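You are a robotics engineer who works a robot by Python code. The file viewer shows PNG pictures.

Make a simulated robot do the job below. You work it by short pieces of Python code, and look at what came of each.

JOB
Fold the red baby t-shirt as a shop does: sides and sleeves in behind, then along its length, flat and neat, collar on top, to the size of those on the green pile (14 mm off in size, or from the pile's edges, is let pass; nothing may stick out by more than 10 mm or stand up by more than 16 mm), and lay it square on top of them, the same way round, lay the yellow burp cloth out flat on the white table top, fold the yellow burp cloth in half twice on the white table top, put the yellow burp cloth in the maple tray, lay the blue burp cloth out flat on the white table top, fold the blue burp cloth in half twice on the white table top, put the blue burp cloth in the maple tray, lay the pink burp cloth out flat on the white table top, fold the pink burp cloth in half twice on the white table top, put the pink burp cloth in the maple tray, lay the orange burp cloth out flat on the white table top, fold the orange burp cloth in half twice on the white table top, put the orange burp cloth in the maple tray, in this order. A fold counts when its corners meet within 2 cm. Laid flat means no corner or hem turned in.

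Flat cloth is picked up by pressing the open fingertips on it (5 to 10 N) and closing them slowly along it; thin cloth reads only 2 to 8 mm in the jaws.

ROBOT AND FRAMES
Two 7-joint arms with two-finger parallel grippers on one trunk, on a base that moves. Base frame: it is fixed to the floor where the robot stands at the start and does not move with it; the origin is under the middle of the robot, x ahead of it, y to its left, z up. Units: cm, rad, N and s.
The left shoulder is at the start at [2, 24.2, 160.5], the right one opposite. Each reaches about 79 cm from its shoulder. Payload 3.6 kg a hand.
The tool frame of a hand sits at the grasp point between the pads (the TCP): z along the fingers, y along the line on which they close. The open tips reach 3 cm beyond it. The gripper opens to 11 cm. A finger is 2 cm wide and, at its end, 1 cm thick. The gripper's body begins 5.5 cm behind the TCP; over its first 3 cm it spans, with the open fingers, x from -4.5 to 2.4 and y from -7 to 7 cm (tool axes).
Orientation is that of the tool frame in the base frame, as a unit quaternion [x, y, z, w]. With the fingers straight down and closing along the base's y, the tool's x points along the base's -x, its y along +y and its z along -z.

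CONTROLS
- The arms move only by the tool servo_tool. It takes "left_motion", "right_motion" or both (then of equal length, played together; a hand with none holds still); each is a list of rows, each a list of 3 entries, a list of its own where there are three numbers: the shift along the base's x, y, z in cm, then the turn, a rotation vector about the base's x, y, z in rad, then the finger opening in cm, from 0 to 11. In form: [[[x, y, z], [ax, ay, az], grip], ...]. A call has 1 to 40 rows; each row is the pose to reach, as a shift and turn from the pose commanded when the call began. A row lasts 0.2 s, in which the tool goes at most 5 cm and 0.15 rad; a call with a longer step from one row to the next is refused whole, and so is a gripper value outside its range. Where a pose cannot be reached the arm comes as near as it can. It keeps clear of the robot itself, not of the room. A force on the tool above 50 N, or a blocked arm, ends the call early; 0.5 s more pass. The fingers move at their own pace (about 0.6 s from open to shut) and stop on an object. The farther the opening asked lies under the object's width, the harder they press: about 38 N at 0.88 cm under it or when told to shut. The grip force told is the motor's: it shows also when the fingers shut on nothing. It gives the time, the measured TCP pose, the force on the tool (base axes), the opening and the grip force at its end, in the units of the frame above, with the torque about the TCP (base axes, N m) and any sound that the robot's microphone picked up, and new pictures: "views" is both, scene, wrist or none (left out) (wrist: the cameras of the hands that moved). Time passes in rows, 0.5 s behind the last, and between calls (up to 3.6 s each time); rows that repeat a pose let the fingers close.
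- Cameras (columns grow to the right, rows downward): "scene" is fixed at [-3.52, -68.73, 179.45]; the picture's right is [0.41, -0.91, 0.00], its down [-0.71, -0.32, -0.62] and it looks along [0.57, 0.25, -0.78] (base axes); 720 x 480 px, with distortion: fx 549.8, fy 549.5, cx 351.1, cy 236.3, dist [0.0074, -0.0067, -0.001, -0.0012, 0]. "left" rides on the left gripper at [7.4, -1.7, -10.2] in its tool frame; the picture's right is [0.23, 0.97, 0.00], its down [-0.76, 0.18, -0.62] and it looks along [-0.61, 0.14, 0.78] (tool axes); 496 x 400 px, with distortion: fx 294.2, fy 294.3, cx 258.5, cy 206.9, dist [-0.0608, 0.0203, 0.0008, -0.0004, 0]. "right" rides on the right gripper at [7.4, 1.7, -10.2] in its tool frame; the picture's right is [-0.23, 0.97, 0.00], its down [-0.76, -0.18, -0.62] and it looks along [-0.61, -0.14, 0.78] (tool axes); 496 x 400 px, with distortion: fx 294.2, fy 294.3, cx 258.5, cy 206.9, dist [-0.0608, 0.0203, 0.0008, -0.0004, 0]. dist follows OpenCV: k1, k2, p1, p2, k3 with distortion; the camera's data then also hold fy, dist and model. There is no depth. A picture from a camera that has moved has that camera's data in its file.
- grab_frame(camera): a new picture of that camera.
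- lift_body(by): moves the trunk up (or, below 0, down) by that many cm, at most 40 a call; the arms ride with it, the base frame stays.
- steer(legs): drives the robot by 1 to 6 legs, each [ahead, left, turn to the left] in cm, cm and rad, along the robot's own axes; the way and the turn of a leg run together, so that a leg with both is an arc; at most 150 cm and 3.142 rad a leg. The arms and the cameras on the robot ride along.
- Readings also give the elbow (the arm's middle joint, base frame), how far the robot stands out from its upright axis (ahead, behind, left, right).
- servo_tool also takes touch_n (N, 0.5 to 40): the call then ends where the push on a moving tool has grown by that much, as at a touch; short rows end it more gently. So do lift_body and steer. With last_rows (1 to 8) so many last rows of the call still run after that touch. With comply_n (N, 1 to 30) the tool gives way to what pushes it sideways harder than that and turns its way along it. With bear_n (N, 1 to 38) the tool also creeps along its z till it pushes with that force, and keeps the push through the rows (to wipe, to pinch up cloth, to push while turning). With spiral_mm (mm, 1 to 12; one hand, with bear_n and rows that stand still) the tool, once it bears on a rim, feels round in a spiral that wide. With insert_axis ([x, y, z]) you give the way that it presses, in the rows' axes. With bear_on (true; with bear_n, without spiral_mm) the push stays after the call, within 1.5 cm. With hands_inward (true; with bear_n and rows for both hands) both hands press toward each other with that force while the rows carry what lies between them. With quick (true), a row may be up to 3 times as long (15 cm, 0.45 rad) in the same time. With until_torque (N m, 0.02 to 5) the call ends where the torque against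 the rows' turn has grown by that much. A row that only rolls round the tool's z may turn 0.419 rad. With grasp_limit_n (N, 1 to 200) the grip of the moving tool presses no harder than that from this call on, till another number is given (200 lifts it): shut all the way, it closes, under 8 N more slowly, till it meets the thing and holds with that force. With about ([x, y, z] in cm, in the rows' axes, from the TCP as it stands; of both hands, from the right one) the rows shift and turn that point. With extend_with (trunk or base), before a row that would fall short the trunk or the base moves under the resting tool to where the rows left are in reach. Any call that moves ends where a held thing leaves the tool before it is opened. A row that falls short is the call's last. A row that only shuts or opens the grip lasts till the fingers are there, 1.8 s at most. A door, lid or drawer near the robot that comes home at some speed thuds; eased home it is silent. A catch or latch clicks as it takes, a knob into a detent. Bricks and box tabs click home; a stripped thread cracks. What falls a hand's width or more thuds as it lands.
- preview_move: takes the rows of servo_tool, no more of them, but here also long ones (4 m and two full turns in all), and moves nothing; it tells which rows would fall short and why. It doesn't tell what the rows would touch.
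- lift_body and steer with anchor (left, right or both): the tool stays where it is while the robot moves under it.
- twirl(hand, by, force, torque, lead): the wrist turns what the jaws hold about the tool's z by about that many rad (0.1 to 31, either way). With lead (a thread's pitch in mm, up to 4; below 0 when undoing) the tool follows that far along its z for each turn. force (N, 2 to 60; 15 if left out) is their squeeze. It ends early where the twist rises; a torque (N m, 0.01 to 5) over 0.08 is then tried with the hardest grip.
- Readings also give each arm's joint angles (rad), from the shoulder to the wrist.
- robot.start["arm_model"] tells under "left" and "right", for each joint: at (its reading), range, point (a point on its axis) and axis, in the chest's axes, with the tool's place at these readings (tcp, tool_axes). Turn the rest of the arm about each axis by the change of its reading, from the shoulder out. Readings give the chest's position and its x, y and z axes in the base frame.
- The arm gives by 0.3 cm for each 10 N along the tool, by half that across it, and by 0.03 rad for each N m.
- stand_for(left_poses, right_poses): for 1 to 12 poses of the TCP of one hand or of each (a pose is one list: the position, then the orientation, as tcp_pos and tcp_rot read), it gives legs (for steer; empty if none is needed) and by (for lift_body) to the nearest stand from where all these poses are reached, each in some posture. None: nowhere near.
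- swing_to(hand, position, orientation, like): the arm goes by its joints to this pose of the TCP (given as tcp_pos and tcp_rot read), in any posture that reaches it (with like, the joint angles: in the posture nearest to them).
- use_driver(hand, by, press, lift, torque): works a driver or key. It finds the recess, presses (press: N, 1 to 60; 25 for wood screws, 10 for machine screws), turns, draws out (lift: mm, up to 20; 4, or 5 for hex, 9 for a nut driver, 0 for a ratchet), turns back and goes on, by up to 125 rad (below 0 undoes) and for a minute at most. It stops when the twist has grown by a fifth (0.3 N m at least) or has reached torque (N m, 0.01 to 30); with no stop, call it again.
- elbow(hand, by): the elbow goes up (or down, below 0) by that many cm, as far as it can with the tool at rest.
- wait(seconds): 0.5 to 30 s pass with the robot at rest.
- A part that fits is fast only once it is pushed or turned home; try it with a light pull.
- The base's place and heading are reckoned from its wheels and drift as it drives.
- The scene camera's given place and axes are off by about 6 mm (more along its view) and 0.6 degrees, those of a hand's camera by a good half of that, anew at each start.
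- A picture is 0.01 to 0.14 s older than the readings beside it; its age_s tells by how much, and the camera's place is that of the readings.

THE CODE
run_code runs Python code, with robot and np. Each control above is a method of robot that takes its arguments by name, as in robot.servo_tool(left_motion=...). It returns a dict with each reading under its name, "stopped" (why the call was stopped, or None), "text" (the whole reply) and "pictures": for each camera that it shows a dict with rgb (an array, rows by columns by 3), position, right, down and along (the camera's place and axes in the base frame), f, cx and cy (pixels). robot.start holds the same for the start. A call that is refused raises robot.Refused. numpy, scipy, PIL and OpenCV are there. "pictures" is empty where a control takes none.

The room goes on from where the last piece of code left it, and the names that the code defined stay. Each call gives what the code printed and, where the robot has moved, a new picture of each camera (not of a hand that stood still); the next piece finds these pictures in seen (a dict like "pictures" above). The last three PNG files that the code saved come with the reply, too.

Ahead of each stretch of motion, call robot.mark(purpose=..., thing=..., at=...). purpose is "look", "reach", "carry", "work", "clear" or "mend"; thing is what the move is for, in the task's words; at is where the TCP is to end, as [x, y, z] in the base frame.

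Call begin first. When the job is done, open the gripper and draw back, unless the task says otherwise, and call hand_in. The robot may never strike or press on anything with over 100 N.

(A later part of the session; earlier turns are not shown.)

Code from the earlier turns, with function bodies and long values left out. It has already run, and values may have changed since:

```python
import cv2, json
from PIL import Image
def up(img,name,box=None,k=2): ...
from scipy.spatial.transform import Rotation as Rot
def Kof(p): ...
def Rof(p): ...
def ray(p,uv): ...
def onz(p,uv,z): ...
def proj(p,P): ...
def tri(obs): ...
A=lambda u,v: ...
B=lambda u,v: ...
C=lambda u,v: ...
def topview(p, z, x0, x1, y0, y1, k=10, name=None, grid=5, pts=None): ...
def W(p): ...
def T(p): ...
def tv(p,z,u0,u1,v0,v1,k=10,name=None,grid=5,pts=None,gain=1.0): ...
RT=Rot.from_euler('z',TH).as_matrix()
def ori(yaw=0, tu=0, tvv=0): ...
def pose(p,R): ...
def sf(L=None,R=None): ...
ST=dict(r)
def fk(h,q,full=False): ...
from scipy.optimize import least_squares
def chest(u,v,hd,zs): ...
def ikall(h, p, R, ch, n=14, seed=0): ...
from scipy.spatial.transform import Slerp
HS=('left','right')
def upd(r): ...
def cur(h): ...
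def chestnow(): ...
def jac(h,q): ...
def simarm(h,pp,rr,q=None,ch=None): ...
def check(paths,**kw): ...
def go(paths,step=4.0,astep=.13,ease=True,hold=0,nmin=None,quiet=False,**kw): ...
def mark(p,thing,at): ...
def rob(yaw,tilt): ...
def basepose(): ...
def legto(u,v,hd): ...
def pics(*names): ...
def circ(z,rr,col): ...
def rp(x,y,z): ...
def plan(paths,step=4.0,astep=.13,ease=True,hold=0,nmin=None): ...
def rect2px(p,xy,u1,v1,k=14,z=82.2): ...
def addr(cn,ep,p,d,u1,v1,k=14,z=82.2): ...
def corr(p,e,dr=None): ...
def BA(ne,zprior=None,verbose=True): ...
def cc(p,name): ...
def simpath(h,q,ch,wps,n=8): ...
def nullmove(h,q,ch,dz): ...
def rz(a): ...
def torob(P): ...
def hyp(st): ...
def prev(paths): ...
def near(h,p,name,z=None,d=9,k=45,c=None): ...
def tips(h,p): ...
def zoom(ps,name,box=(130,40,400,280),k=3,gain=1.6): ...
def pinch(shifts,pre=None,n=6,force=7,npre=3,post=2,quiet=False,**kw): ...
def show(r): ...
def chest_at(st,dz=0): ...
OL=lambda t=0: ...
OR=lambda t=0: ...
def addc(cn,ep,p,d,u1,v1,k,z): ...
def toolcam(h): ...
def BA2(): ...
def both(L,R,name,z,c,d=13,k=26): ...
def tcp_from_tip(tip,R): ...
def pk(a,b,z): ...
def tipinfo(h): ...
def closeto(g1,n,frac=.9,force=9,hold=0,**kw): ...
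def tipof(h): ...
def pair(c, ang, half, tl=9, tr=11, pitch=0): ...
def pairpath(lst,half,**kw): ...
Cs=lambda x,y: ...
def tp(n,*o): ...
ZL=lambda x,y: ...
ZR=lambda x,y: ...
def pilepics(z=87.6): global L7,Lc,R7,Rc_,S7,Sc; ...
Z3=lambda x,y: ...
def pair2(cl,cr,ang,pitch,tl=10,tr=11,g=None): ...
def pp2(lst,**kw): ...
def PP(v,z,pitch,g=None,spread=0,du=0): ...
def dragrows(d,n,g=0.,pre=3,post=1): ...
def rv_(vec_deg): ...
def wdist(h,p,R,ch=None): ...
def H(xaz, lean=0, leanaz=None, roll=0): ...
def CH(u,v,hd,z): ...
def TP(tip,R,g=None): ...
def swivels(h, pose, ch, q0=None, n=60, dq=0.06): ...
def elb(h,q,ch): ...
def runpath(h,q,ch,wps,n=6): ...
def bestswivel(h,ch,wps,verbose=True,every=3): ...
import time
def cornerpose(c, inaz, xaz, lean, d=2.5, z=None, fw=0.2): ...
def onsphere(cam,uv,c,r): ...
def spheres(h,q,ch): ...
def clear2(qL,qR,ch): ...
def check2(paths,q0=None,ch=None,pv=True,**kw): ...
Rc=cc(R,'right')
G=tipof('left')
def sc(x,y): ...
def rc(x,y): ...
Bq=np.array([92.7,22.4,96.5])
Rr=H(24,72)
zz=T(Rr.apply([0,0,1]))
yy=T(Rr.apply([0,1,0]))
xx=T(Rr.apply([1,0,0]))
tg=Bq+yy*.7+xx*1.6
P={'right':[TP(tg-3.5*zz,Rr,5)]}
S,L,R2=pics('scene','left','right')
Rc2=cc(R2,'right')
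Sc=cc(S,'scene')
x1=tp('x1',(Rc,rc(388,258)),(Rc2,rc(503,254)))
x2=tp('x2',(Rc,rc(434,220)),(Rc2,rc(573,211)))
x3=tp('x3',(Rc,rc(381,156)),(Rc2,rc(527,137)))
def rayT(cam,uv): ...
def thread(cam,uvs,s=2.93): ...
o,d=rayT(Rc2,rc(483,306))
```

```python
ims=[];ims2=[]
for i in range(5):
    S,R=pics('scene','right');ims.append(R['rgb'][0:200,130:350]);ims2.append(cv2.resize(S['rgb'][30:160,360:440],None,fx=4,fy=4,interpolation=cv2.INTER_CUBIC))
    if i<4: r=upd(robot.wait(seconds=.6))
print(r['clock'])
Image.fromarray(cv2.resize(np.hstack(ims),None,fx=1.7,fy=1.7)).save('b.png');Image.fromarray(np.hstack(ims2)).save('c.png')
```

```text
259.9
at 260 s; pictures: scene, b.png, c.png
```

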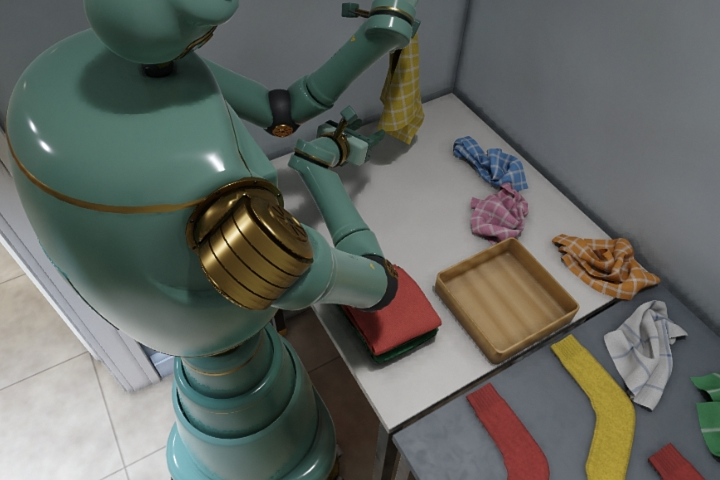

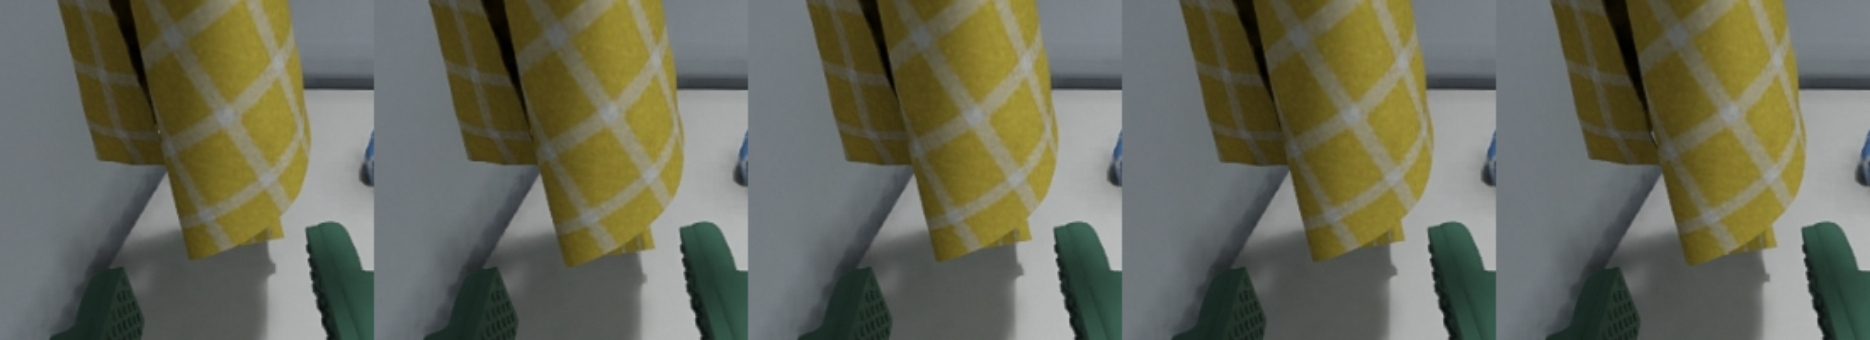

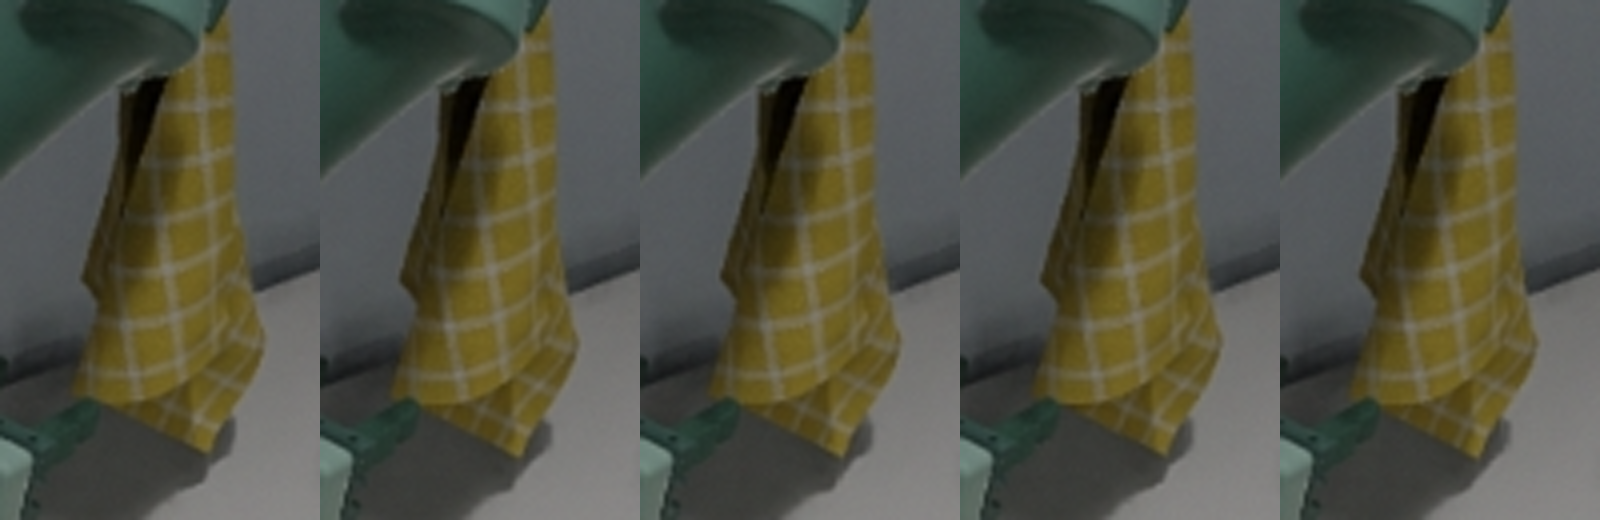

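```python
G=tipof('left');RLc=cur('left')[1]
relB=np.array([94.2,24.6,94.6])-G
for G2,dy,az,ln in [([107,17,119],-12,-12,62),([106,15,119],-15,-15,60),([105,13,120],-15,-18,58)]:
    G2=np.array(G2,float);Bq=G2+relB;Rr=H(az,ln);zz=T(Rr.apply([0,0,1]));yy=T(Rr.apply([0,1,0]));xx=T(Rr.apply([1,0,0]))
    tg=Bq+yy*.8+xx*1.4
    P={'left':[TP(G2,rz(dy)*RLc,0),TP(G2,rz(dy)*RLc,0)],'right':[TP(tg-5*zz,Rr,5),TP(tg+2.5*zz,Rr,5)]}
    print(G2,Bq);check2(P,step=2)
```

```text
[107.  17. 119.] [100.2   13.69  94.81]
12 rows: every row is in reach
  left q_end [ 0.99 -0.18 -0.58  1.42  0.1  -2.19 -0.24] elb [ 73.5  21.3 112.6] | arm max v 33.0, elbow min z 108.6, q2min -0.19 q4min 1.41 q6 -2.38..-2.19 err 0.0
  right q_end [ 0.77 -0.33 -1.05  0.92 -0.17 -1.51 -1.29] elb [ 67.8  -7.5 108.1] | arm max v 23.6, elbow min z 103.1, q2min -0.33 q4min 0.92 q6 -1.76..-1.37 err 0.0
  clearance -4.3 (4, 11) row 6
[106.  15. 119.] [99.2  11.69 94.81]
13 rows: right hand would fall short: row 8 (row 8: the arm would meet the other arm; short by 1.0 cm and 0.07 rad; another posture of the arm reaches the last pose; with extend_with the robot looks for a place from which the rows are in reach)
  left q_end [ 0.97 -0.2  -0.6   1.47  0.11 -2.21 -0.26] elb [ 72.9  20.6 112. ] | arm max v 33.0, elbow min z 108.6, q2min -0.21 q4min 1.45 q6 -2.39..-2.21 err 0.0
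  right q_end [ 0.72 -0.29 -1.    1.04 -0.14 -1.6  -1.3 ] elb [ 67.   -8.7 106.7] | arm max v 23.5, elbow min z 102.6, q2min -0.31 q4min 1.04 q6 -1.85..-1.37 err 0.0
  clearance -4.8 (4, 11) row 6
[105.  13. 120.] [98.2   9.69 95.81]
14 rows: right hand would fall short: row 9 (row 9: the arm would meet the other arm; short by 0.9 cm and 0.07 rad; another posture of the arm reaches the last pose; with extend_with the robot looks for a place from which the rows are in reach)
  left q_end [ 0.97 -0.26 -0.61  1.46  0.09 -2.25 -0.24] elb [ 72.7  18.9 112.5] | arm max v 32.9, elbow min z 108.6, q2min -0.27 q4min 1.44 q6 -2.39..-2.25 err 0.0
  right q_end [ 0.67 -0.26 -0.93  1.17 -0.11 -1.71 -1.33] elb [ 66.1  -9.7 105.6] | arm max v 23.4, elbow min z 102.3, q2min -0.32 q4min 1.17 q6 -1.94..-1.38 err 0.0
  clearance -6.0 (4, 11) row 7
at 260 s; pictures: scene
```

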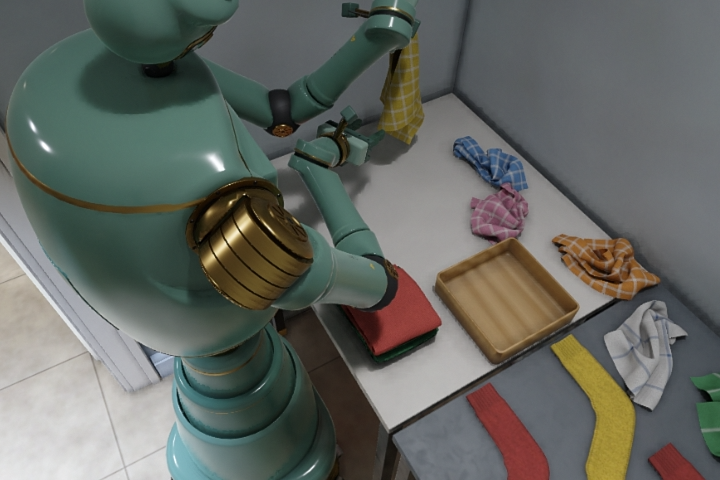

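```python
ch=chestnow()
for G2,dy,az,ln,dz in [([106,15,119],-20,-15,60,7),([106,15,119],-30,-15,60,7),([104,12,120],-30,-18,58,8),([104,12,120],-30,-18,58,12)]:
    G2=np.array(G2,float);Bq=G2+relB;Rr=H(az,ln);zz=T(Rr.apply([0,0,1]));yy=T(Rr.apply([0,1,0]));xx=T(Rr.apply([1,0,0]))
    tg=Bq+yy*.8+xx*1.4
    print(G2,dy,dz,Bq)
    q1=runpath('left',np.array(ST['left_joint angles']),ch,[TP(G2,rz(dy)*RLc)])[-1][0];q1=nullmove('left',q1,ch,dz)
    o=runpath('right',np.array(ST['right_joint angles']),ch,[TP(tg-5*zz,Rr),TP(tg+2.5*zz,Rr)])
    print('  ',[clear2(q1,a[0],ch) for a in o],o[-1][0].round(2))
```

```text
[106.  15. 119.] -20 7 [99.2  11.69 94.81]
   null left [ 1.23  0.12 -1.05  1.55  0.83 -2.41  0.24] [ 76.99  29.57 117.99]
   [(np.float64(3.7388959909715966), 6, 11), (np.float64(5.3375308205347824), 13, 24)] [ 0.72 -0.29 -1.    1.04 -0.14 -1.6  -1.3 ]
[106.  15. 119.] -30 7 [99.2  11.69 94.81]
   null left [ 1.19  0.21 -1.02  1.69  0.77 -2.21  0.02] [ 76.28  32.59 117.  ]
   [(np.float64(4.585582844110815), 6, 11), (np.float64(5.00265855170808), 13, 24)] [ 0.72 -0.29 -1.    1.04 -0.14 -1.6  -1.3 ]
[104.  12. 120.] -30 8 [97.2   8.69 95.81]
   null left [ 1.23  0.15 -1.07  1.71  0.88 -2.36  0.16] [ 76.9   30.59 117.93]
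   [(np.float64(3.943646440925538), 7, 11), (np.float64(4.776306370827577), 13, 24)] [ 0.63 -0.23 -0.93  1.26 -0.11 -1.75 -1.34]
[104.  12. 120.] -30 12 [97.2   8.69 95.81]
   null left [ 1.38  0.21 -1.24  1.71  1.04 -2.34  0.32] [ 77.9   32.38 121.87]
   [(np.float64(4.314213482523607), 14, 24), (np.float64(4.776306399386668), 13, 24)] [ 0.63 -0.23 -0.93  1.26 -0.11 -1.75 -1.34]
at 260 s; pictures: none, as the robot has not moved
```

```python
G2=np.array([106,15.5,119.5]);dy=-22;az=-14;ln=60
Bq=G2+relB;Rr=H(az,ln);zz=T(Rr.apply([0,0,1]));yy=T(Rr.apply([0,1,0]));xx=T(Rr.apply([1,0,0]));tg=Bq+yy*.8+xx*1.4
for dz in (3,4.5,6):
    q1=nullmove('left',ST['left_joint angles'],ch,dz)
    P={'left':[TP((G+G2)/2,rz(dy/2)*RLc,0),TP(G2,rz(dy)*RLc,0)],'right':[TP([91.5,16,99.5],H(10,68),5),TP(tg-5*zz,Rr,5)]}
    check2(P,q0={'left':q1},pv=False,step=1.6,astep=.07)
```

```text
null left [ 0.96  0.13 -0.67  1.74  0.7  -2.82  0.31] [ 73.27  30.73 111.1 ]
  left q_end [ 1.2   0.13 -0.99  1.59  0.78 -2.37  0.15] elb [ 76.6  30.  117.1] | arm max v 36.7, elbow min z 111.3, q2min 0.12 q4min 1.59 q6 -2.81..-2.37 err 0.0
  right q_end [ 0.57 -0.32 -1.    1.34 -0.15 -1.85 -1.35] elb [ 63.4  -8.  104.5] | arm max v 23.4, elbow min z 102.5, q2min -0.32 q4min 1.34 q6 -1.85..-1.36 err 0.0
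  clearance 3.1 (6, 11) row 12
   null left [ 1.01  0.2  -0.75  1.74  1.08 -3.09  0.66] [ 73.96  32.51 112.5 ]
  left q_end [ 1.29  0.18 -1.11  1.59  0.92 -2.38  0.27] elb [ 77.4  31.5 119.6] | arm max v 38.2, elbow min z 112.4, q2min 0.17 q4min 1.59 q6 -2.86..-2.38 err 2.4
  right q_end [ 0.57 -0.32 -1.    1.34 -0.15 -1.85 -1.35] elb [ 63.4  -8.  104.5] | arm max v 23.4, elbow min z 102.5, q2min -0.32 q4min 1.34 q6 -1.85..-1.36 err 0.0
  clearance 4.9 (7, 24) row 0
   null left [ 1.01  0.2  -0.75  1.74  1.12 -3.13  0.7 ] [ 73.97  32.55 112.53]
  left q_end [ 1.3   0.18 -1.12  1.59  0.93 -2.38  0.27] elb [ 77.4  31.5 119.7] | arm max v 38.3, elbow min z 112.4, q2min 0.17 q4min 1.59 q6 -2.86..-2.38 err 3.0
  right q_end [ 0.57 -0.32 -1.    1.34 -0.15 -1.85 -1.35] elb [ 63.4  -8.  104.5] | arm max v 23.4, elbow min z 102.5, q2min -0.32 q4min 1.34 q6 -1.85..-1.36 err 0.0
  clearance 4.9 (7, 24) row 0
at 260 s; pictures: none, as the robot has not moved
```

```python
P={'left':[TP((G+G2)/2,rz(dy/2)*RLc,0),TP(G2,rz(dy)*RLc,0)],'right':[TP([90.5,14.5,99.3],H(20,69),5),TP([92.5,10.5,99.5],H(10,64),5)]}
check2(P,step=1.4,astep=.07)
mark('reach','yellow burp cloth',tcp_from_tip(tg,Rr))
go(P,step=1.4,astep=.07,quiet=True)
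r=upd(robot.elbow(hand='left',by=6));show(r)
S,R=pics('scene','right')
up(S['rgb'],'c.png',(340,20,520,240),4);up(R['rgb'],'b.png',None,2)
```

```text
11 rows: every row is in reach
  left q_end [ 0.95 -0.12 -0.61  1.6   0.2  -2.16 -0.37] elb [ 72.9  23.  111.1] | arm max v 33.1, elbow min z 108.4, q2min -0.12 q4min 1.60 q6 -2.39..-2.16 err 0.0
  right q_end [ 0.59  0.08 -1.19  1.8   0.03 -1.63 -1.56] elb [ 64.8 -19.9 102.4] | arm max v 23.2, elbow min z 102.4, q2min -0.01 q4min 1.63 q6 -1.63..-1.35 err 0.0
  clearance 1.1 (7, 24) row 0
t=263.9 stopped: None
  left [103.6   14.46 121.08] z [ 0.8   0.42 -0.44] F [-0.78  0.05  0.2 ] op 0.18 37.6 elb [ 76.8   30.25 117.46] q [ 1.21  0.13 -1.    1.6   0.8  -2.39  0.16]
  right [ 90.05  10.28 100.63] z [ 0.89  0.15 -0.44] F [0.7  0.39 0.1 ] op 5.07 0.1 elb [ 64.91 -20.06 102.51] q [ 0.6   0.08 -1.2   1.79  0.03 -1.62 -1.55]
at 265 s; pictures: scene, right, left, c.png, b.png
```

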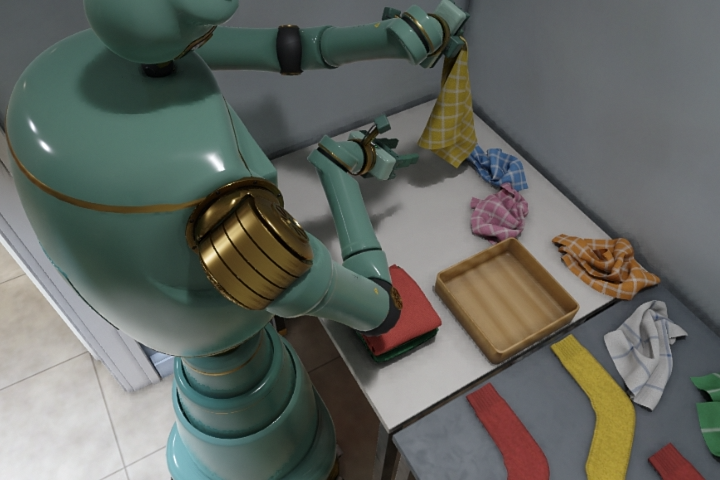

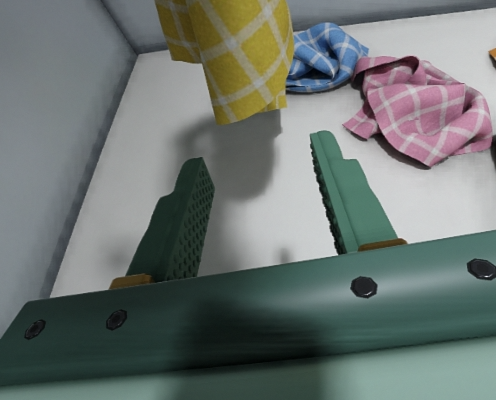

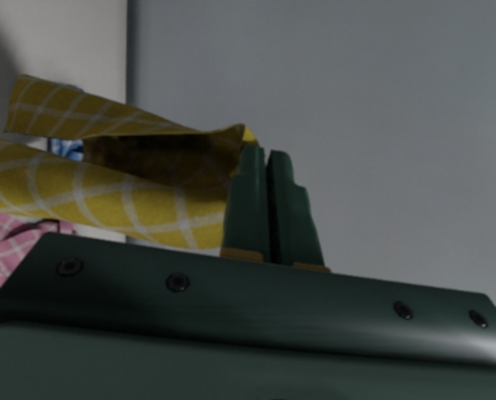

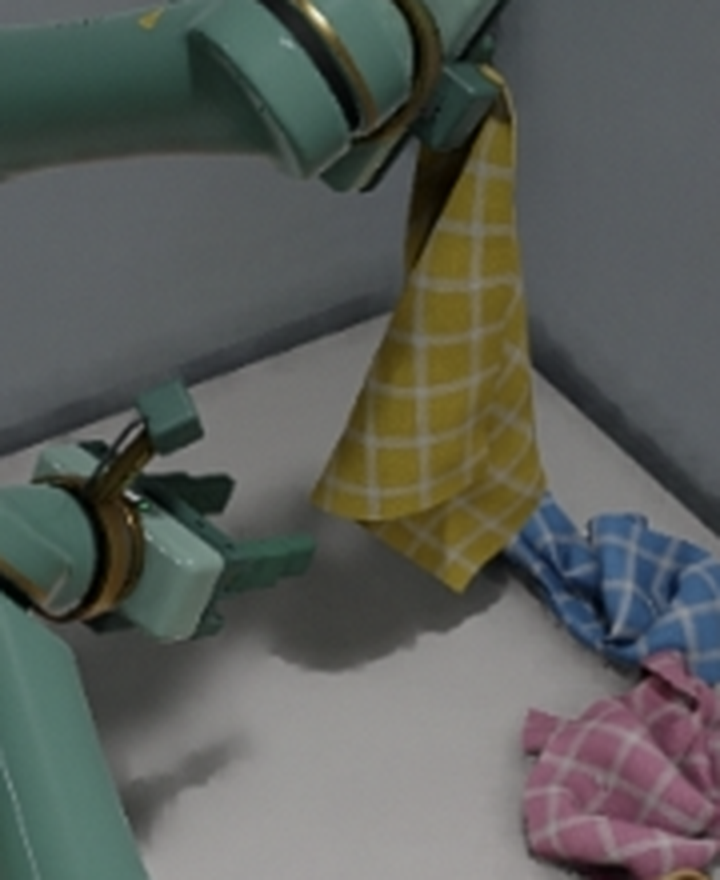

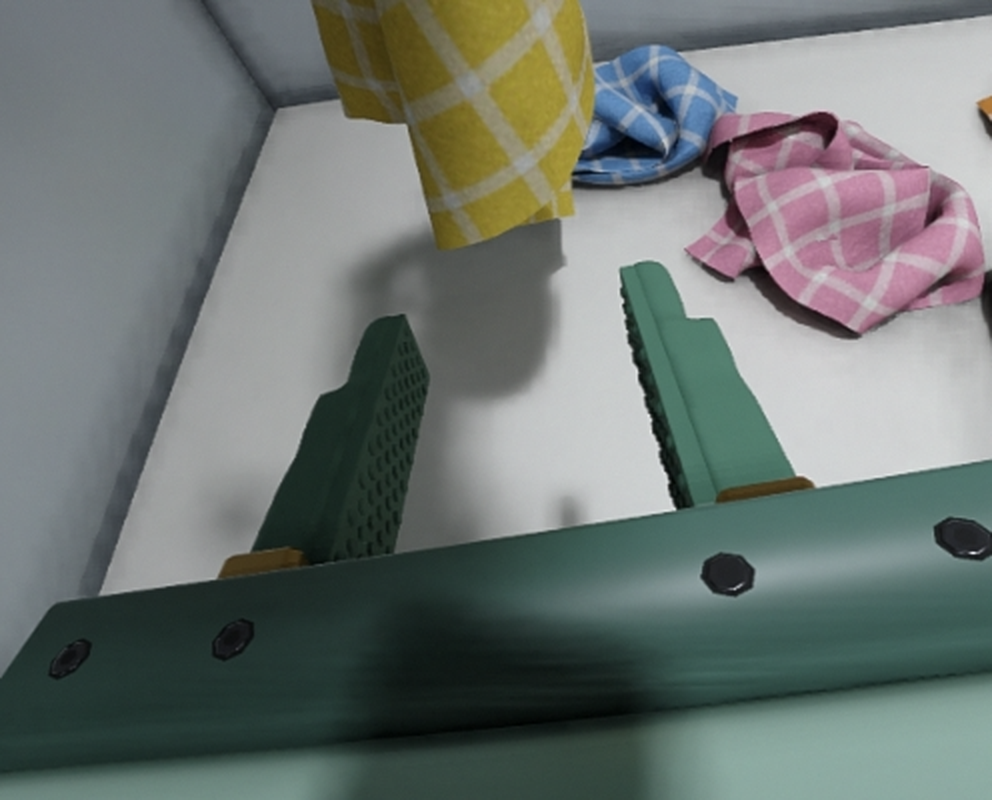

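```python
Sc=cc(S,'scene');Rc=cc(R,'right');G=tipof('left')
def sc(x,y,x0=340,y0=20,k=4): return (x0+(x+.5)/k-.5,y0+(y+.5)/k-.5)
pts={}
for nm,a,b in [('B',(311,499),(438,250)),('x1',(338,497),(451,203)),('x2',(374,497),(524,164)),('x3',(370,444),(470,84)),('x5',(424,440),(540,20)),('C',(461,594),(574,214))]:
    pts[nm]=tp(nm,(Sc,sc(*a)),(Rc,rc(*b)));print('   r',np.linalg.norm(pts[nm]-G).round(1))
print(G,tipof('right'))
```

```text
B [98.93 15.11 94.62] [0.07, 0.07]
   r 26.1
x1 [100.36  14.43  95.09] [0.4, 0.4]
   r 25.3
x2 [100.22  11.36  97.1 ] [0.04, 0.04]
   r 23.8
x3 [100.12  12.28 100.31] [0.11, 0.11]
   r 20.6
x5 [102.19  10.35 100.85] [0.12, 0.12]
   r 20.0
C [108.3   11.26  85.89] [0.12, 0.12]
   r 34.2
[105.99  15.7  119.77] [92.71 10.74 99.32]
at 265 s; pictures: none, as the robot has not moved
```

```python
RLc=cur('left')[1];relB=pts['B']-G
def toolzy(z,y):
    z=np.array(z,float);z/=np.linalg.norm(z);y=np.array(y,float);y=y-(y@z)*z;y/=np.linalg.norm(y)
    return Rot.from_matrix(RT@np.stack([np.cross(y,z),y,z],1))
def dirv(az,lean): return np.array([np.sin(np.radians(lean))*np.cos(np.radians(az)),np.sin(np.radians(lean))*np.sin(np.radians(az)),-np.cos(np.radians(lean))])
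for G2,dy,az,ln in [([103,9.5,120.5],10,-35,66),([102,8,121],8,-38,66),([104,10,120.5],12,-30,66)]:
    G2=np.array(G2,float);Bq=G2+rz(dy).apply(relB);n_=dirv(197+dy,93);t_=dirv(-73+dy,90)
    Rr=toolzy(dirv(az,ln),n_);zz=T(Rr.apply([0,0,1]));yy=T(Rr.apply([0,1,0]))
    tg=Bq+t_*2.2+[0,0,1.3]
    P={'left':[TP(G2,rz(dy)*RLc,0),TP(G2,rz(dy)*RLc,0)],'right':[TP(tg-7*zz,Rr,5),TP(tg,Rr,5)]}
    print(G2,Bq,tg);check2(P,step=2)
```

```text
[103.    9.5 120.5] [96.15  7.69 95.35] [97.15  5.73 96.65]
13 rows: every row is in reach
  left q_end [ 1.17 -0.19 -0.9   1.37  0.71 -2.69  0.37] elb [ 75.5  20.3 116.8] | arm max v 35.5, elbow min z 116.7, q2min -0.19 q4min 1.37 q6 -2.69..-2.41 err 0.0
  right q_end [ 0.61 -0.38 -0.91  1.05 -0.28 -1.99 -0.83] elb [ 64.   -6.4 105.8] | arm max v 23.8, elbow min z 101.9, q2min -0.40 q4min 1.05 q6 -2.12..-1.66 err 3.6
  clearance -2.1 (4, 11) row 6
[102.   8. 121.] [95.09  6.43 95.85] [96.02  4.44 97.15]
13 rows: every row is in reach
  left q_end [ 1.15 -0.22 -0.9   1.4   0.71 -2.73  0.37] elb [ 75.1  19.4 116.6] | arm max v 35.5, elbow min z 116.5, q2min -0.22 q4min 1.40 q6 -2.73..-2.41 err 0.0
  right q_end [ 0.57 -0.37 -0.89  1.11 -0.29 -2.06 -0.82] elb [ 63.2  -6.6 105.2] | arm max v 23.4, elbow min z 101.6, q2min -0.40 q4min 1.11 q6 -2.18..-1.66 err 3.9
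  clearance -2.8 (4, 11) row 6
[104.   10.  120.5] [97.22  7.96 95.35] [98.28  6.03 96.65]
12 rows: every row is in reach
  left q_end [ 1.2  -0.19 -0.91  1.3   0.71 -2.66  0.38] elb [ 75.8  20.2 117.8] | arm max v 35.5, elbow min z 117.3, q2min -0.19 q4min 1.30 q6 -2.66..-2.41 err 0.0
  right q_end [ 0.59 -0.34 -0.9   1.1  -0.33 -1.87 -0.92] elb [ 63.9  -7.4 105.2] | arm max v 23.5, elbow min z 101.9, q2min -0.40 q4min 1.10 q6 -2.03..-1.65 err 0.8
  clearance -1.3 (4, 11) row 6
at 265 s; pictures: scene
```

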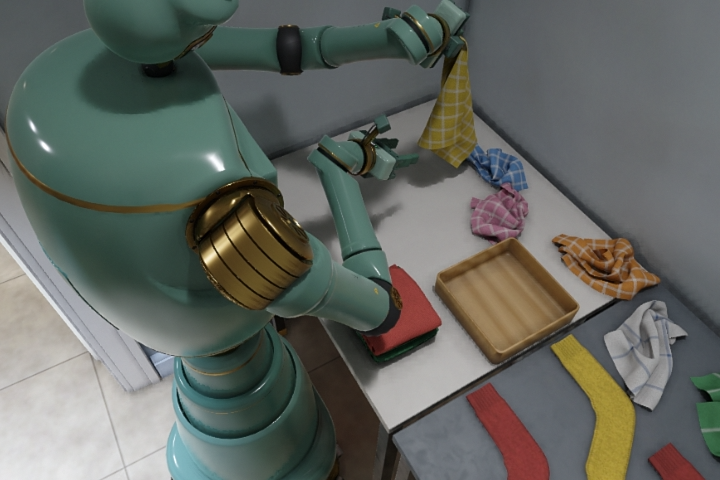

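```python
Bq=pts['B']
for az,ln in [(-14,62),(-18,62),(-10,62)]:
    Rr=toolzy(dirv(az,ln),dirv(az-90-12,90));zz=T(Rr.apply([0,0,1]));yy=T(Rr.apply([0,1,0]));xx=T(Rr.apply([1,0,0]))
    tg=Bq+yy*1.7+xx*1.5+zz*2.3
    P={'right':[TP(tg-5.5*zz,Rr,5.6),TP(tg,Rr,5.6)]}
    M=np.stack([xx,yy,zz]);print(az,tg,{k:(M@(v-tg)).round(1).tolist() for k,v in pts.items()});check2(P,step=2)
```

```text
-14 [101.06  12.69  94.71] {'B': [-1.5, -1.7, -2.3], 'x1': [-0.3, -1.5, -1.2], 'x2': [2.0, 1.3, -1.6], 'x3': [4.6, 0.2, -3.3], 'x5': [6.4, 1.4, -1.4], 'C': [-4.3, 0.1, 10.6]}
9 rows: every row is in reach
  right q_end [ 0.74 -0.35 -1.05  0.95 -0.18 -1.58 -1.14] elb [ 66.8  -7.  107.6] | arm max v 23.9, elbow min z 102.6, q2min -0.35 q4min 0.95 q6 -1.77..-1.58 err 0.0
  clearance 4.4 (4, 11) row 4
-18 [100.88  12.54  94.71] {'B': [-1.5, -1.7, -2.3], 'x1': [-0.3, -1.6, -1.1], 'x2': [2.1, 1.1, -1.4], 'x3': [4.7, 0.0, -3.2], 'x5': [6.5, 1.0, -1.2], 'C': [-4.4, -0.6, 10.7]}
9 rows: every row is in reach
  right q_end [ 0.75 -0.4  -1.03  0.86 -0.2  -1.62 -1.07] elb [ 66.7  -5.5 108.4] | arm max v 24.5, elbow min z 102.5, q2min -0.40 q4min 0.86 q6 -1.80..-1.62 err 0.7
  clearance 3.5 (4, 11) row 4
-10 [101.22  12.84  94.71] {'B': [-1.5, -1.7, -2.3], 'x1': [-0.3, -1.4, -1.2], 'x2': [1.9, 1.5, -1.8], 'x3': [4.5, 0.3, -3.5], 'x5': [6.3, 1.7, -1.7], 'C': [-4.3, 0.8, 10.5]}
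8 rows: every row is in reach
  right q_end [ 0.73 -0.3  -1.08  1.02 -0.15 -1.54 -1.2 ] elb [ 67.1  -8.5 107. ] | arm max v 23.0, elbow min z 102.6, q2min -0.30 q4min 1.02 q6 -1.73..-1.54 err 0.0
  clearance 5.5 (6, 11) row 3
at 265 s; pictures: scene
```

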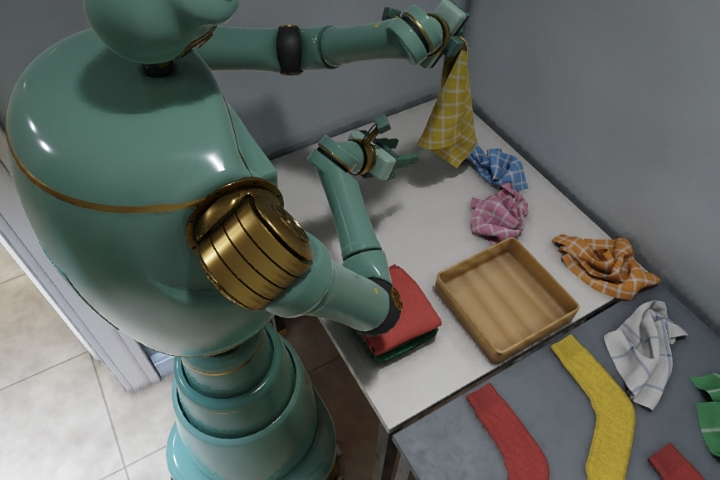

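```python
az,ln=-14,62
Rr=toolzy(dirv(az,ln),dirv(az-102,90));zz=T(Rr.apply([0,0,1]));yy=T(Rr.apply([0,1,0]));xx=T(Rr.apply([1,0,0]))
tg=Bq+yy*1.6+xx*2.0+zz*2.5
mark('reach','yellow burp cloth',tcp_from_tip(tg,Rr))
go({'right':[TP(tg-4*zz,Rr,5.8)]},step=2,astep=.1)
S,R2=pics('scene','right')
def draw(cam,P_,name,k=2,gain=1.0,box=None):
    im=cv2.resize(np.clip(cam['rgb']*gain,0,255).astype(np.uint8),None,fx=k,fy=k,interpolation=cv2.INTER_CUBIC)
    for p in P_:
        uv=np.ravel(proj(cam,W(np.array(p,float))));cv2.drawMarker(im,(int((uv[0]+.5)*k),int((uv[1]+.5)*k)),(255,0,255),cv2.MARKER_CROSS,12,1)
    if box: im=im[box[1]*k:box[3]*k,box[0]*k:box[2]*k]
    Image.fromarray(im).save(name)
draw(cc(R2,'right'),list(pts.values()),'b.png');up(S['rgb'],'c.png',(340,20,520,240),4)
```

```text
t=267.2 stopped: None
  left [103.58  14.32 121.01] z [ 0.8   0.41 -0.44] F [-0.18 -0.26  0.4 ] op 0.18 37.7 elb [ 76.8   30.19 117.46] q [ 1.21  0.13 -0.99  1.6   0.79 -2.39  0.16]
  right [95.38 13.93 98.24] z [ 0.85 -0.21 -0.47] F [-0.33 -0.74 -0.1 ] op 5.77 0.0 elb [ 68.07  -8.93 107.77] q [ 0.8  -0.27 -1.25  1.14  0.12 -1.85 -0.98]
at 268 s; pictures: scene, right, b.png, c.png
```

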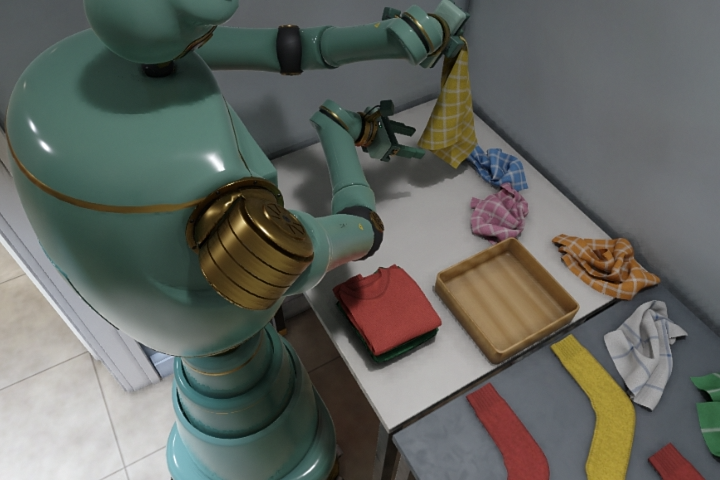

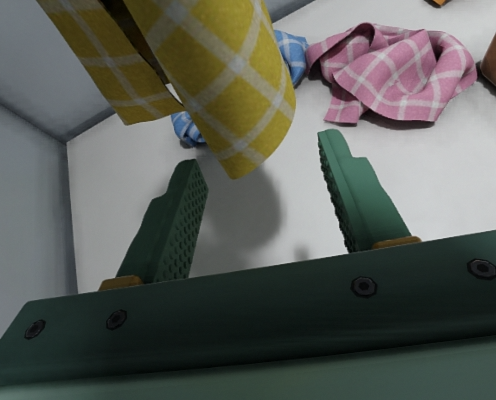

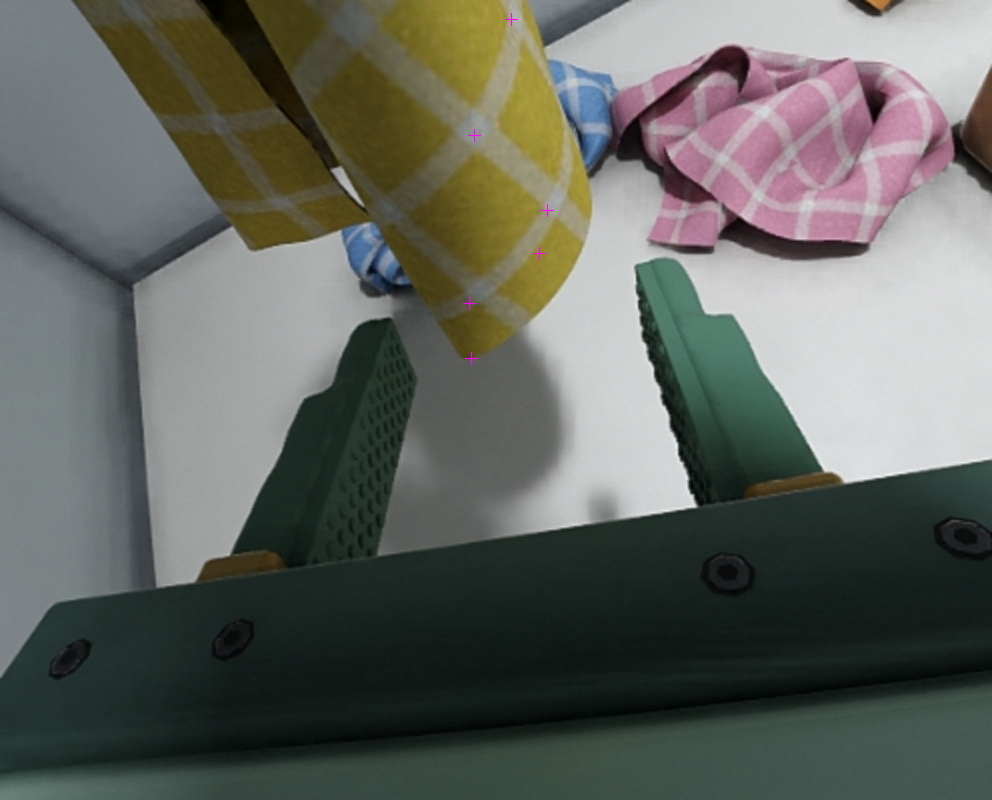

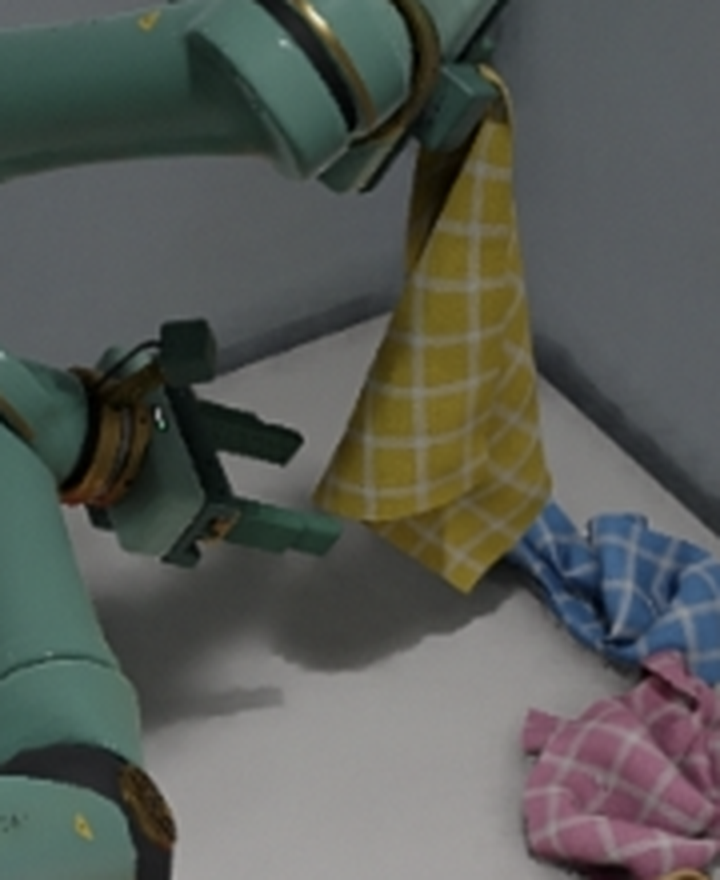

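```python
go({'right':[TP(tg-1*zz,Rr,5.8),TP(tg,Rr,5.6),TP(tg-.3*yy+.1*zz,Rr,2.5),TP(tg-.5*yy+.2*zz,Rr,0)]},step=1.2,nmin=10,hold=1)
S,R2=pics('scene','right')
up(R2['rgb'],'b.png',None,2);up(S['rgb'],'c.png',(340,20,520,240),4)
```

```text
t=270.4 stopped: None
  left [103.59  14.34 121.01] z [ 0.8   0.41 -0.44] F [-0.14  0.52 -0.3 ] op 0.18 37.9 elb [ 76.8   30.19 117.46] q [ 1.21  0.13 -0.99  1.6   0.79 -2.39  0.16]
  right [99.41 13.73 96.59] z [ 0.86 -0.21 -0.46] F [0.24 0.18 0.6 ] op 0.26 37.6 elb [ 69.59  -7.58 109.7 ] q [ 0.89 -0.31 -1.28  0.9   0.09 -1.64 -0.98]
at 271 s; pictures: scene, right, b.png, c.png
```

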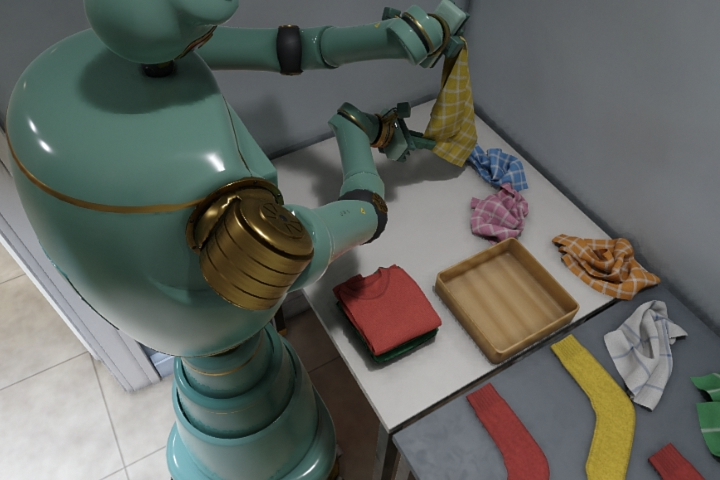

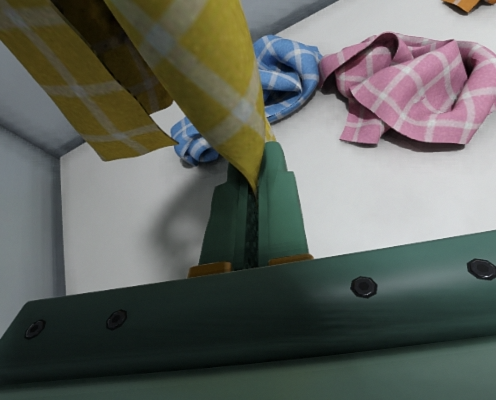

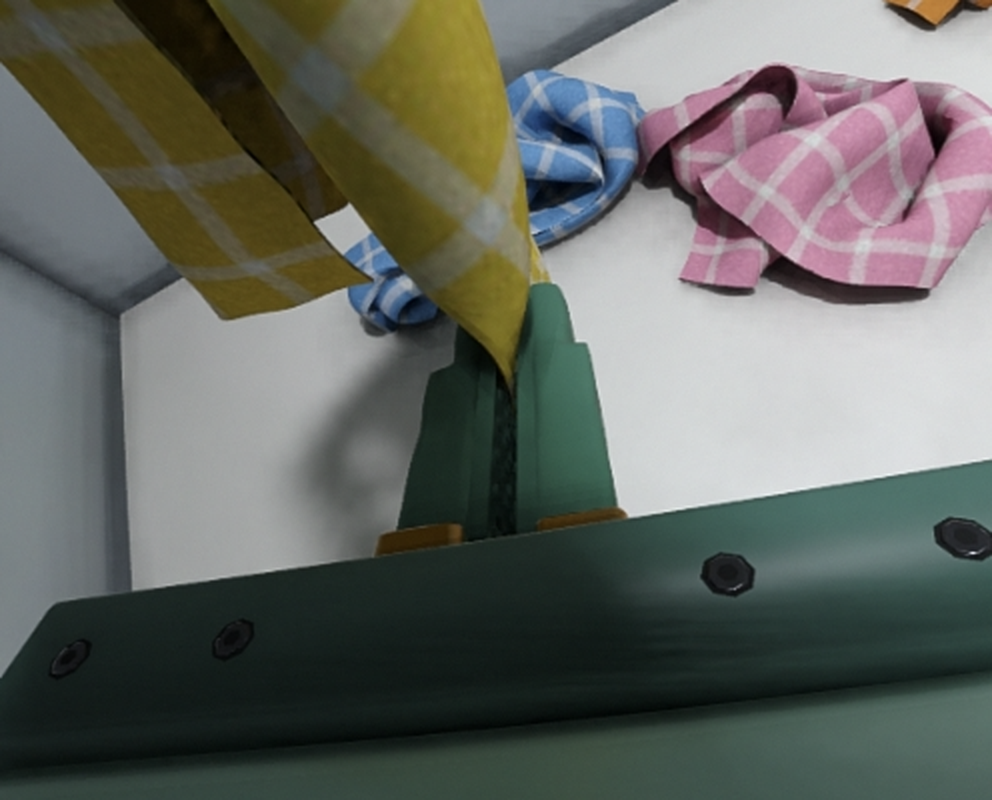

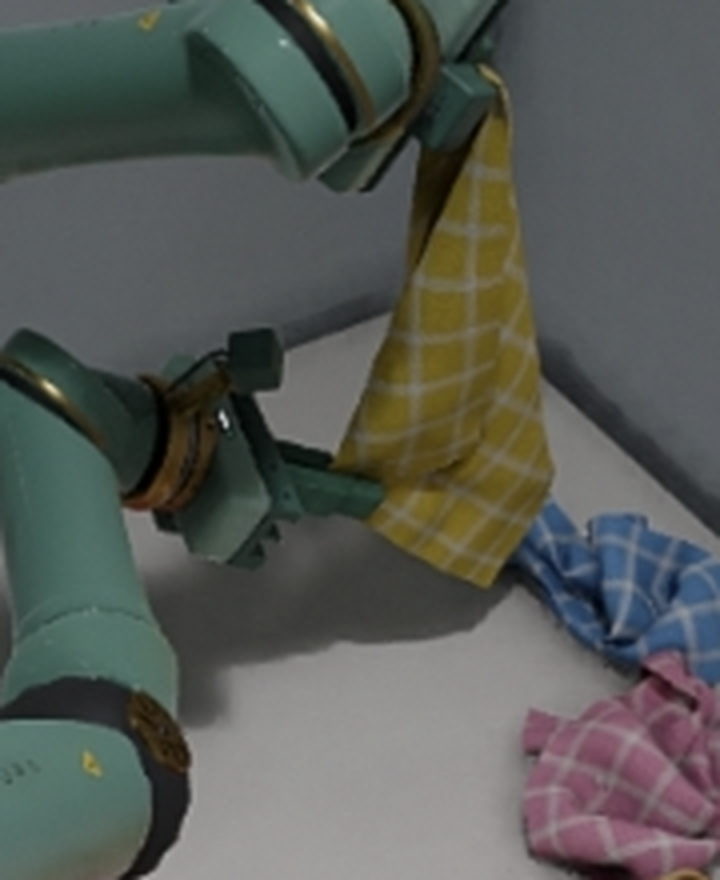

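```python
ch=chestnow();GL=tipof('left');GRt=tipof('right');print(GL,GRt,np.linalg.norm(GL-GRt))
RLc=cur('left')[1];RRc=cur('right')[1]
RLs=H(55,50,20);RRs=H(90,50,5)
def slerp(a,b,f): return Slerp([0,1],Rot.concatenate([a,b]))([f])[0]
Ls=np.array([99,27.5,113.]);Rs=np.array([99,3.5,113.])
def spreadpath(GL,GRt,Ls,Rs,RLc,RRc,RLs,RRs,n=4,dip=1.0):
    P={'left':[],'right':[]};e0=GRt-GL;e1=Rs-Ls;l0,l1=np.linalg.norm(e0),np.linalg.norm(e1)
    ax=np.cross(e0,e1);ang=np.arctan2(np.linalg.norm(ax),e0@e1);ax/=np.linalg.norm(ax)
    for f in np.linspace(0,1,n+1)[1:]:
        e=Rot.from_rotvec(ax*ang*f).apply(e0/l0)*(l0+(l1-l0)*f-dip*np.sin(np.pi*f));a=GL+(Ls-GL)*f**1.3
        P['left'].append(TP(a,slerp(RLc,RLs,f),0));P['right'].append(TP(a+e,slerp(RRc,RRs,f),0))
    return P
P=spreadpath(GL,GRt,Ls,Rs,RLc,RRc,RLs,RRs)
for dz in (-6,-7.5):
    q1=nullmove('left',ST['left_joint angles'],ch,dz)
    qe=check2(P,q0={'left':q1},pv=False,step=2.5,astep=.11)
    for h,v_,Ra,Rb in (('left',27.5,H(50,40,25),H(45,25,45)),('right',3.5,H(90,42,5),H(90,28,0))):
        o=runpath(h,qe[h],ch,[TP([97,v_,106],Ra),TP([86,v_,93],Ra),TP([74,v_,82],Rb),TP([70,v_,81],Rb)])
        print('   ',h,[(a[1].round(0).tolist(),round(a[2],1),a[0][[1,3,5]].round(2).tolist(),round(a[3],1)) for a in o])
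```

```text
[105.98  15.57 119.68] [102.    13.1   95.21] 24.9193954835138
   null left [ 0.96 -0.1  -0.63  1.6   0.25 -2.19 -0.32] [ 73.29  23.58 111.54]
  left q_end [ 0.72  0.25 -0.42  2.05  0.82 -2.41 -0.96] elb [ 68.1  34.9 106.2] | arm max v 40.9, elbow min z 106.2, q2min -0.09 q4min 1.61 q6 -2.41..-2.19 err 0.0
  right q_end [ 1.42  0.3  -1.39  1.86  1.16 -1.93 -2.64] elb [ 78.3 -26.3 122.9] | arm max v 22.3, elbow min z 108.4, q2min -0.28 q4min 0.95 q6 -1.93..-1.65 err 0.0
  clearance 2.5 (4, 11) row 0
    left [([66.0, 34.0, 104.0], np.float64(34.8), [0.24, 1.99, -2.48], np.float64(0.0)), ([54.0, 42.0, 101.0], np.float64(41.6), [0.5, 2.2, -2.1], np.float64(0.0)), ([48.0, 42.0, 101.0], np.float64(42.0), [0.52, 2.13, -2.12], np.float64(0.0)), ([45.0, 43.0, 102.0], np.float64(43.2), [0.57, 2.18, -2.08], np.float64(0.0))]
    right [([78.0, -26.0, 120.0], np.float64(-26.2), [0.3, 1.82, -1.88], np.float64(0.0)), ([74.0, -27.0, 112.0], np.float64(-26.5), [0.3, 1.98, -1.95], np.float64(0.0)), ([69.0, -25.0, 106.0], np.float64(-24.6), [0.24, 1.91, -1.98], np.float64(0.0)), ([67.0, -24.0, 104.0], np.float64(-24.3), [0.23, 1.94, -2.06], np.float64(0.0))]
   null left [ 0.88 -0.23 -0.49  1.6  -0.   -2.05 -0.54] [ 71.38  19.97 110.22]
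  left q_end [ 0.64  0.05 -0.26  2.05  0.57 -2.33 -1.25] elb [ 66.9  29.  104.3] | arm max v 35.0, elbow min z 104.3, q2min -0.22 q4min 1.61 q6 -2.33..-2.05 err 0.0
  right q_end [ 1.42  0.3  -1.39  1.86  1.16 -1.93 -2.64] elb [ 78.3 -26.3 122.9] | arm max v 22.3, elbow min z 108.4, q2min -0.28 q4min 0.95 q6 -1.93..-1.65 err 0.0
  clearance 1.5 (5, 10) row 0
    left [([65.0, 29.0, 103.0], np.float64(28.9), [0.03, 1.99, -2.4], np.float64(0.0)), ([51.0, 36.0, 99.0], np.float64(36.1), [0.3, 2.2, -2.02], np.float64(0.0)), ([43.0, 37.0, 99.0], np.float64(36.6), [0.32, 2.13, -2.05], np.float64(0.0)), ([40.0, 38.0, 100.0], np.float64(38.1), [0.38, 2.18, -1.99], np.float64(0.0))]
    right [([78.0, -26.0, 120.0], np.float64(-26.2), [0.3, 1.82, -1.88], np.float64(0.0)), ([74.0, -27.0, 112.0], np.float64(-26.5), [0.3, 1.98, -1.95], np.float64(0.0)), ([69.0, -25.0, 106.0], np.float64(-24.6), [0.24, 1.91, -1.98], np.float64(0.0)), ([67.0, -24.0, 104.0], np.float64(-24.3), [0.23, 1.94, -2.06], np.float64(0.0))]
at 271 s; pictures: none, as the robot has not moved
```

```python
def tandem(st,z,uf,un,v0,v1,far='right',lf=10,ln=24,side=(20,20),verbose=True):
    ch=CH(*st,z);near_='left' if far=='right' else 'right';res={}
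    for h,u_,xaz,lean in ((far,uf,0,lf),(near_,un,180,ln)):
        w=[]
        for f,zz_ in ((0,81),(.25,91),(.5,94),(.75,91),(1,81.5)):
            v_=v0+(v1-v0)*f;lat=(v_-(v0+v1)/2)/abs(v1-v0)*2
            sl=lat*(side[0] if lat>0 else side[1])
            w.append(TP([u_,v_,zz_],rv_([sl,0,0])*H(xaz,lean,0)))
        res[h]=w
    best=None;opts={}
    for h in HS:
        opts[h]=[]
        q0=[.6,.2,-.6,1.4,1.0,-1.6,(-1.0 if (h=='left')==(h==far) else 1.0) if h=='left' else (-1.0 if h==far else 1.0)]
        for q in swivels(h,res[h][0],ch,q0=q0)[::4]:
            if elb(h,q,ch)[2]>z: continue
            o=runpath(h,q,ch,res[h][1:],n=4);Q=[q]+[a[0] for a in o]
            if max(a[3] for a in o)>.2 or min(x[1] for x in Q)<-.36 or min(x[3] for x in Q)<.6: continue
            mv=max([elb(h,q,ch)[1]]+[a[2] for a in o])
            if h=='left' and mv>35.5: continue
            opts[h].append((Q,mv))
    for a in opts['left']:
        for b in opts['right']:
            c=min(clear2(x,y,ch)[0] for x,y in zip(a[0],b[0]))
            if best is None or c>best[0]: best=(c,a,b)
    print(st,z,uf,un,far,'opts',len(opts['left']),len(opts['right']),'' if best is None else 'clear %.1f maxv %.1f'%(best[0],best[1][1]),'' if best is None else (best[1][0][0].round(1),best[2][0][0].round(1)))
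t0=time.time()
for st,z in [((43.5,4,0),129),((43.5,4,12),129),((43.5,4,12),136),((40,4,15),133)]:
    for uf,un in [(86.5,74.5),(92,80),(100.5,88.5)]:
        tandem(st,z,uf,un,1.5,27.5,side=(20,10))
print(time.time()-t0)
```

```text
(43.5, 4, 0) 129 86.5 74.5 right opts 1 0  
(43.5, 4, 0) 129 92 80 right opts 1 0  
(43.5, 4, 0) 129 100.5 88.5 right opts 1 0  
(43.5, 4, 12) 129 86.5 74.5 right opts 1 7 clear 5.1 maxv 29.7 (array([-0.1, -0.2, -0.8,  1.7,  0.1, -1.5,  1. ]), array([ 1.6,  0.1, -2.5,  1.6,  1.6, -1.1, -1. ]))
(43.5, 4, 12) 129 92 80 right opts 1 6 clear 5.1 maxv 33.9 (array([ 0.1, -0.2, -0.8,  1.6,  0.3, -1.6,  1.1]), array([ 1. ,  0.3, -1.4,  1.4,  1.3, -1.8, -1.3]))
(43.5, 4, 12) 129 100.5 88.5 right opts 1 0  
(43.5, 4, 12) 136 86.5 74.5 right opts 1 0  
(43.5, 4, 12) 136 92 80 right opts 1 0  
(43.5, 4, 12) 136 100.5 88.5 right opts 1 0  
(40, 4, 15) 133 86.5 74.5 right opts 1 0  
(40, 4, 15) 133 92 80 right opts 1 0  
(40, 4, 15) 133 100.5 88.5 right opts 1 0  
14.90587067604065
at 271 s; pictures: none, as the robot has not moved
```

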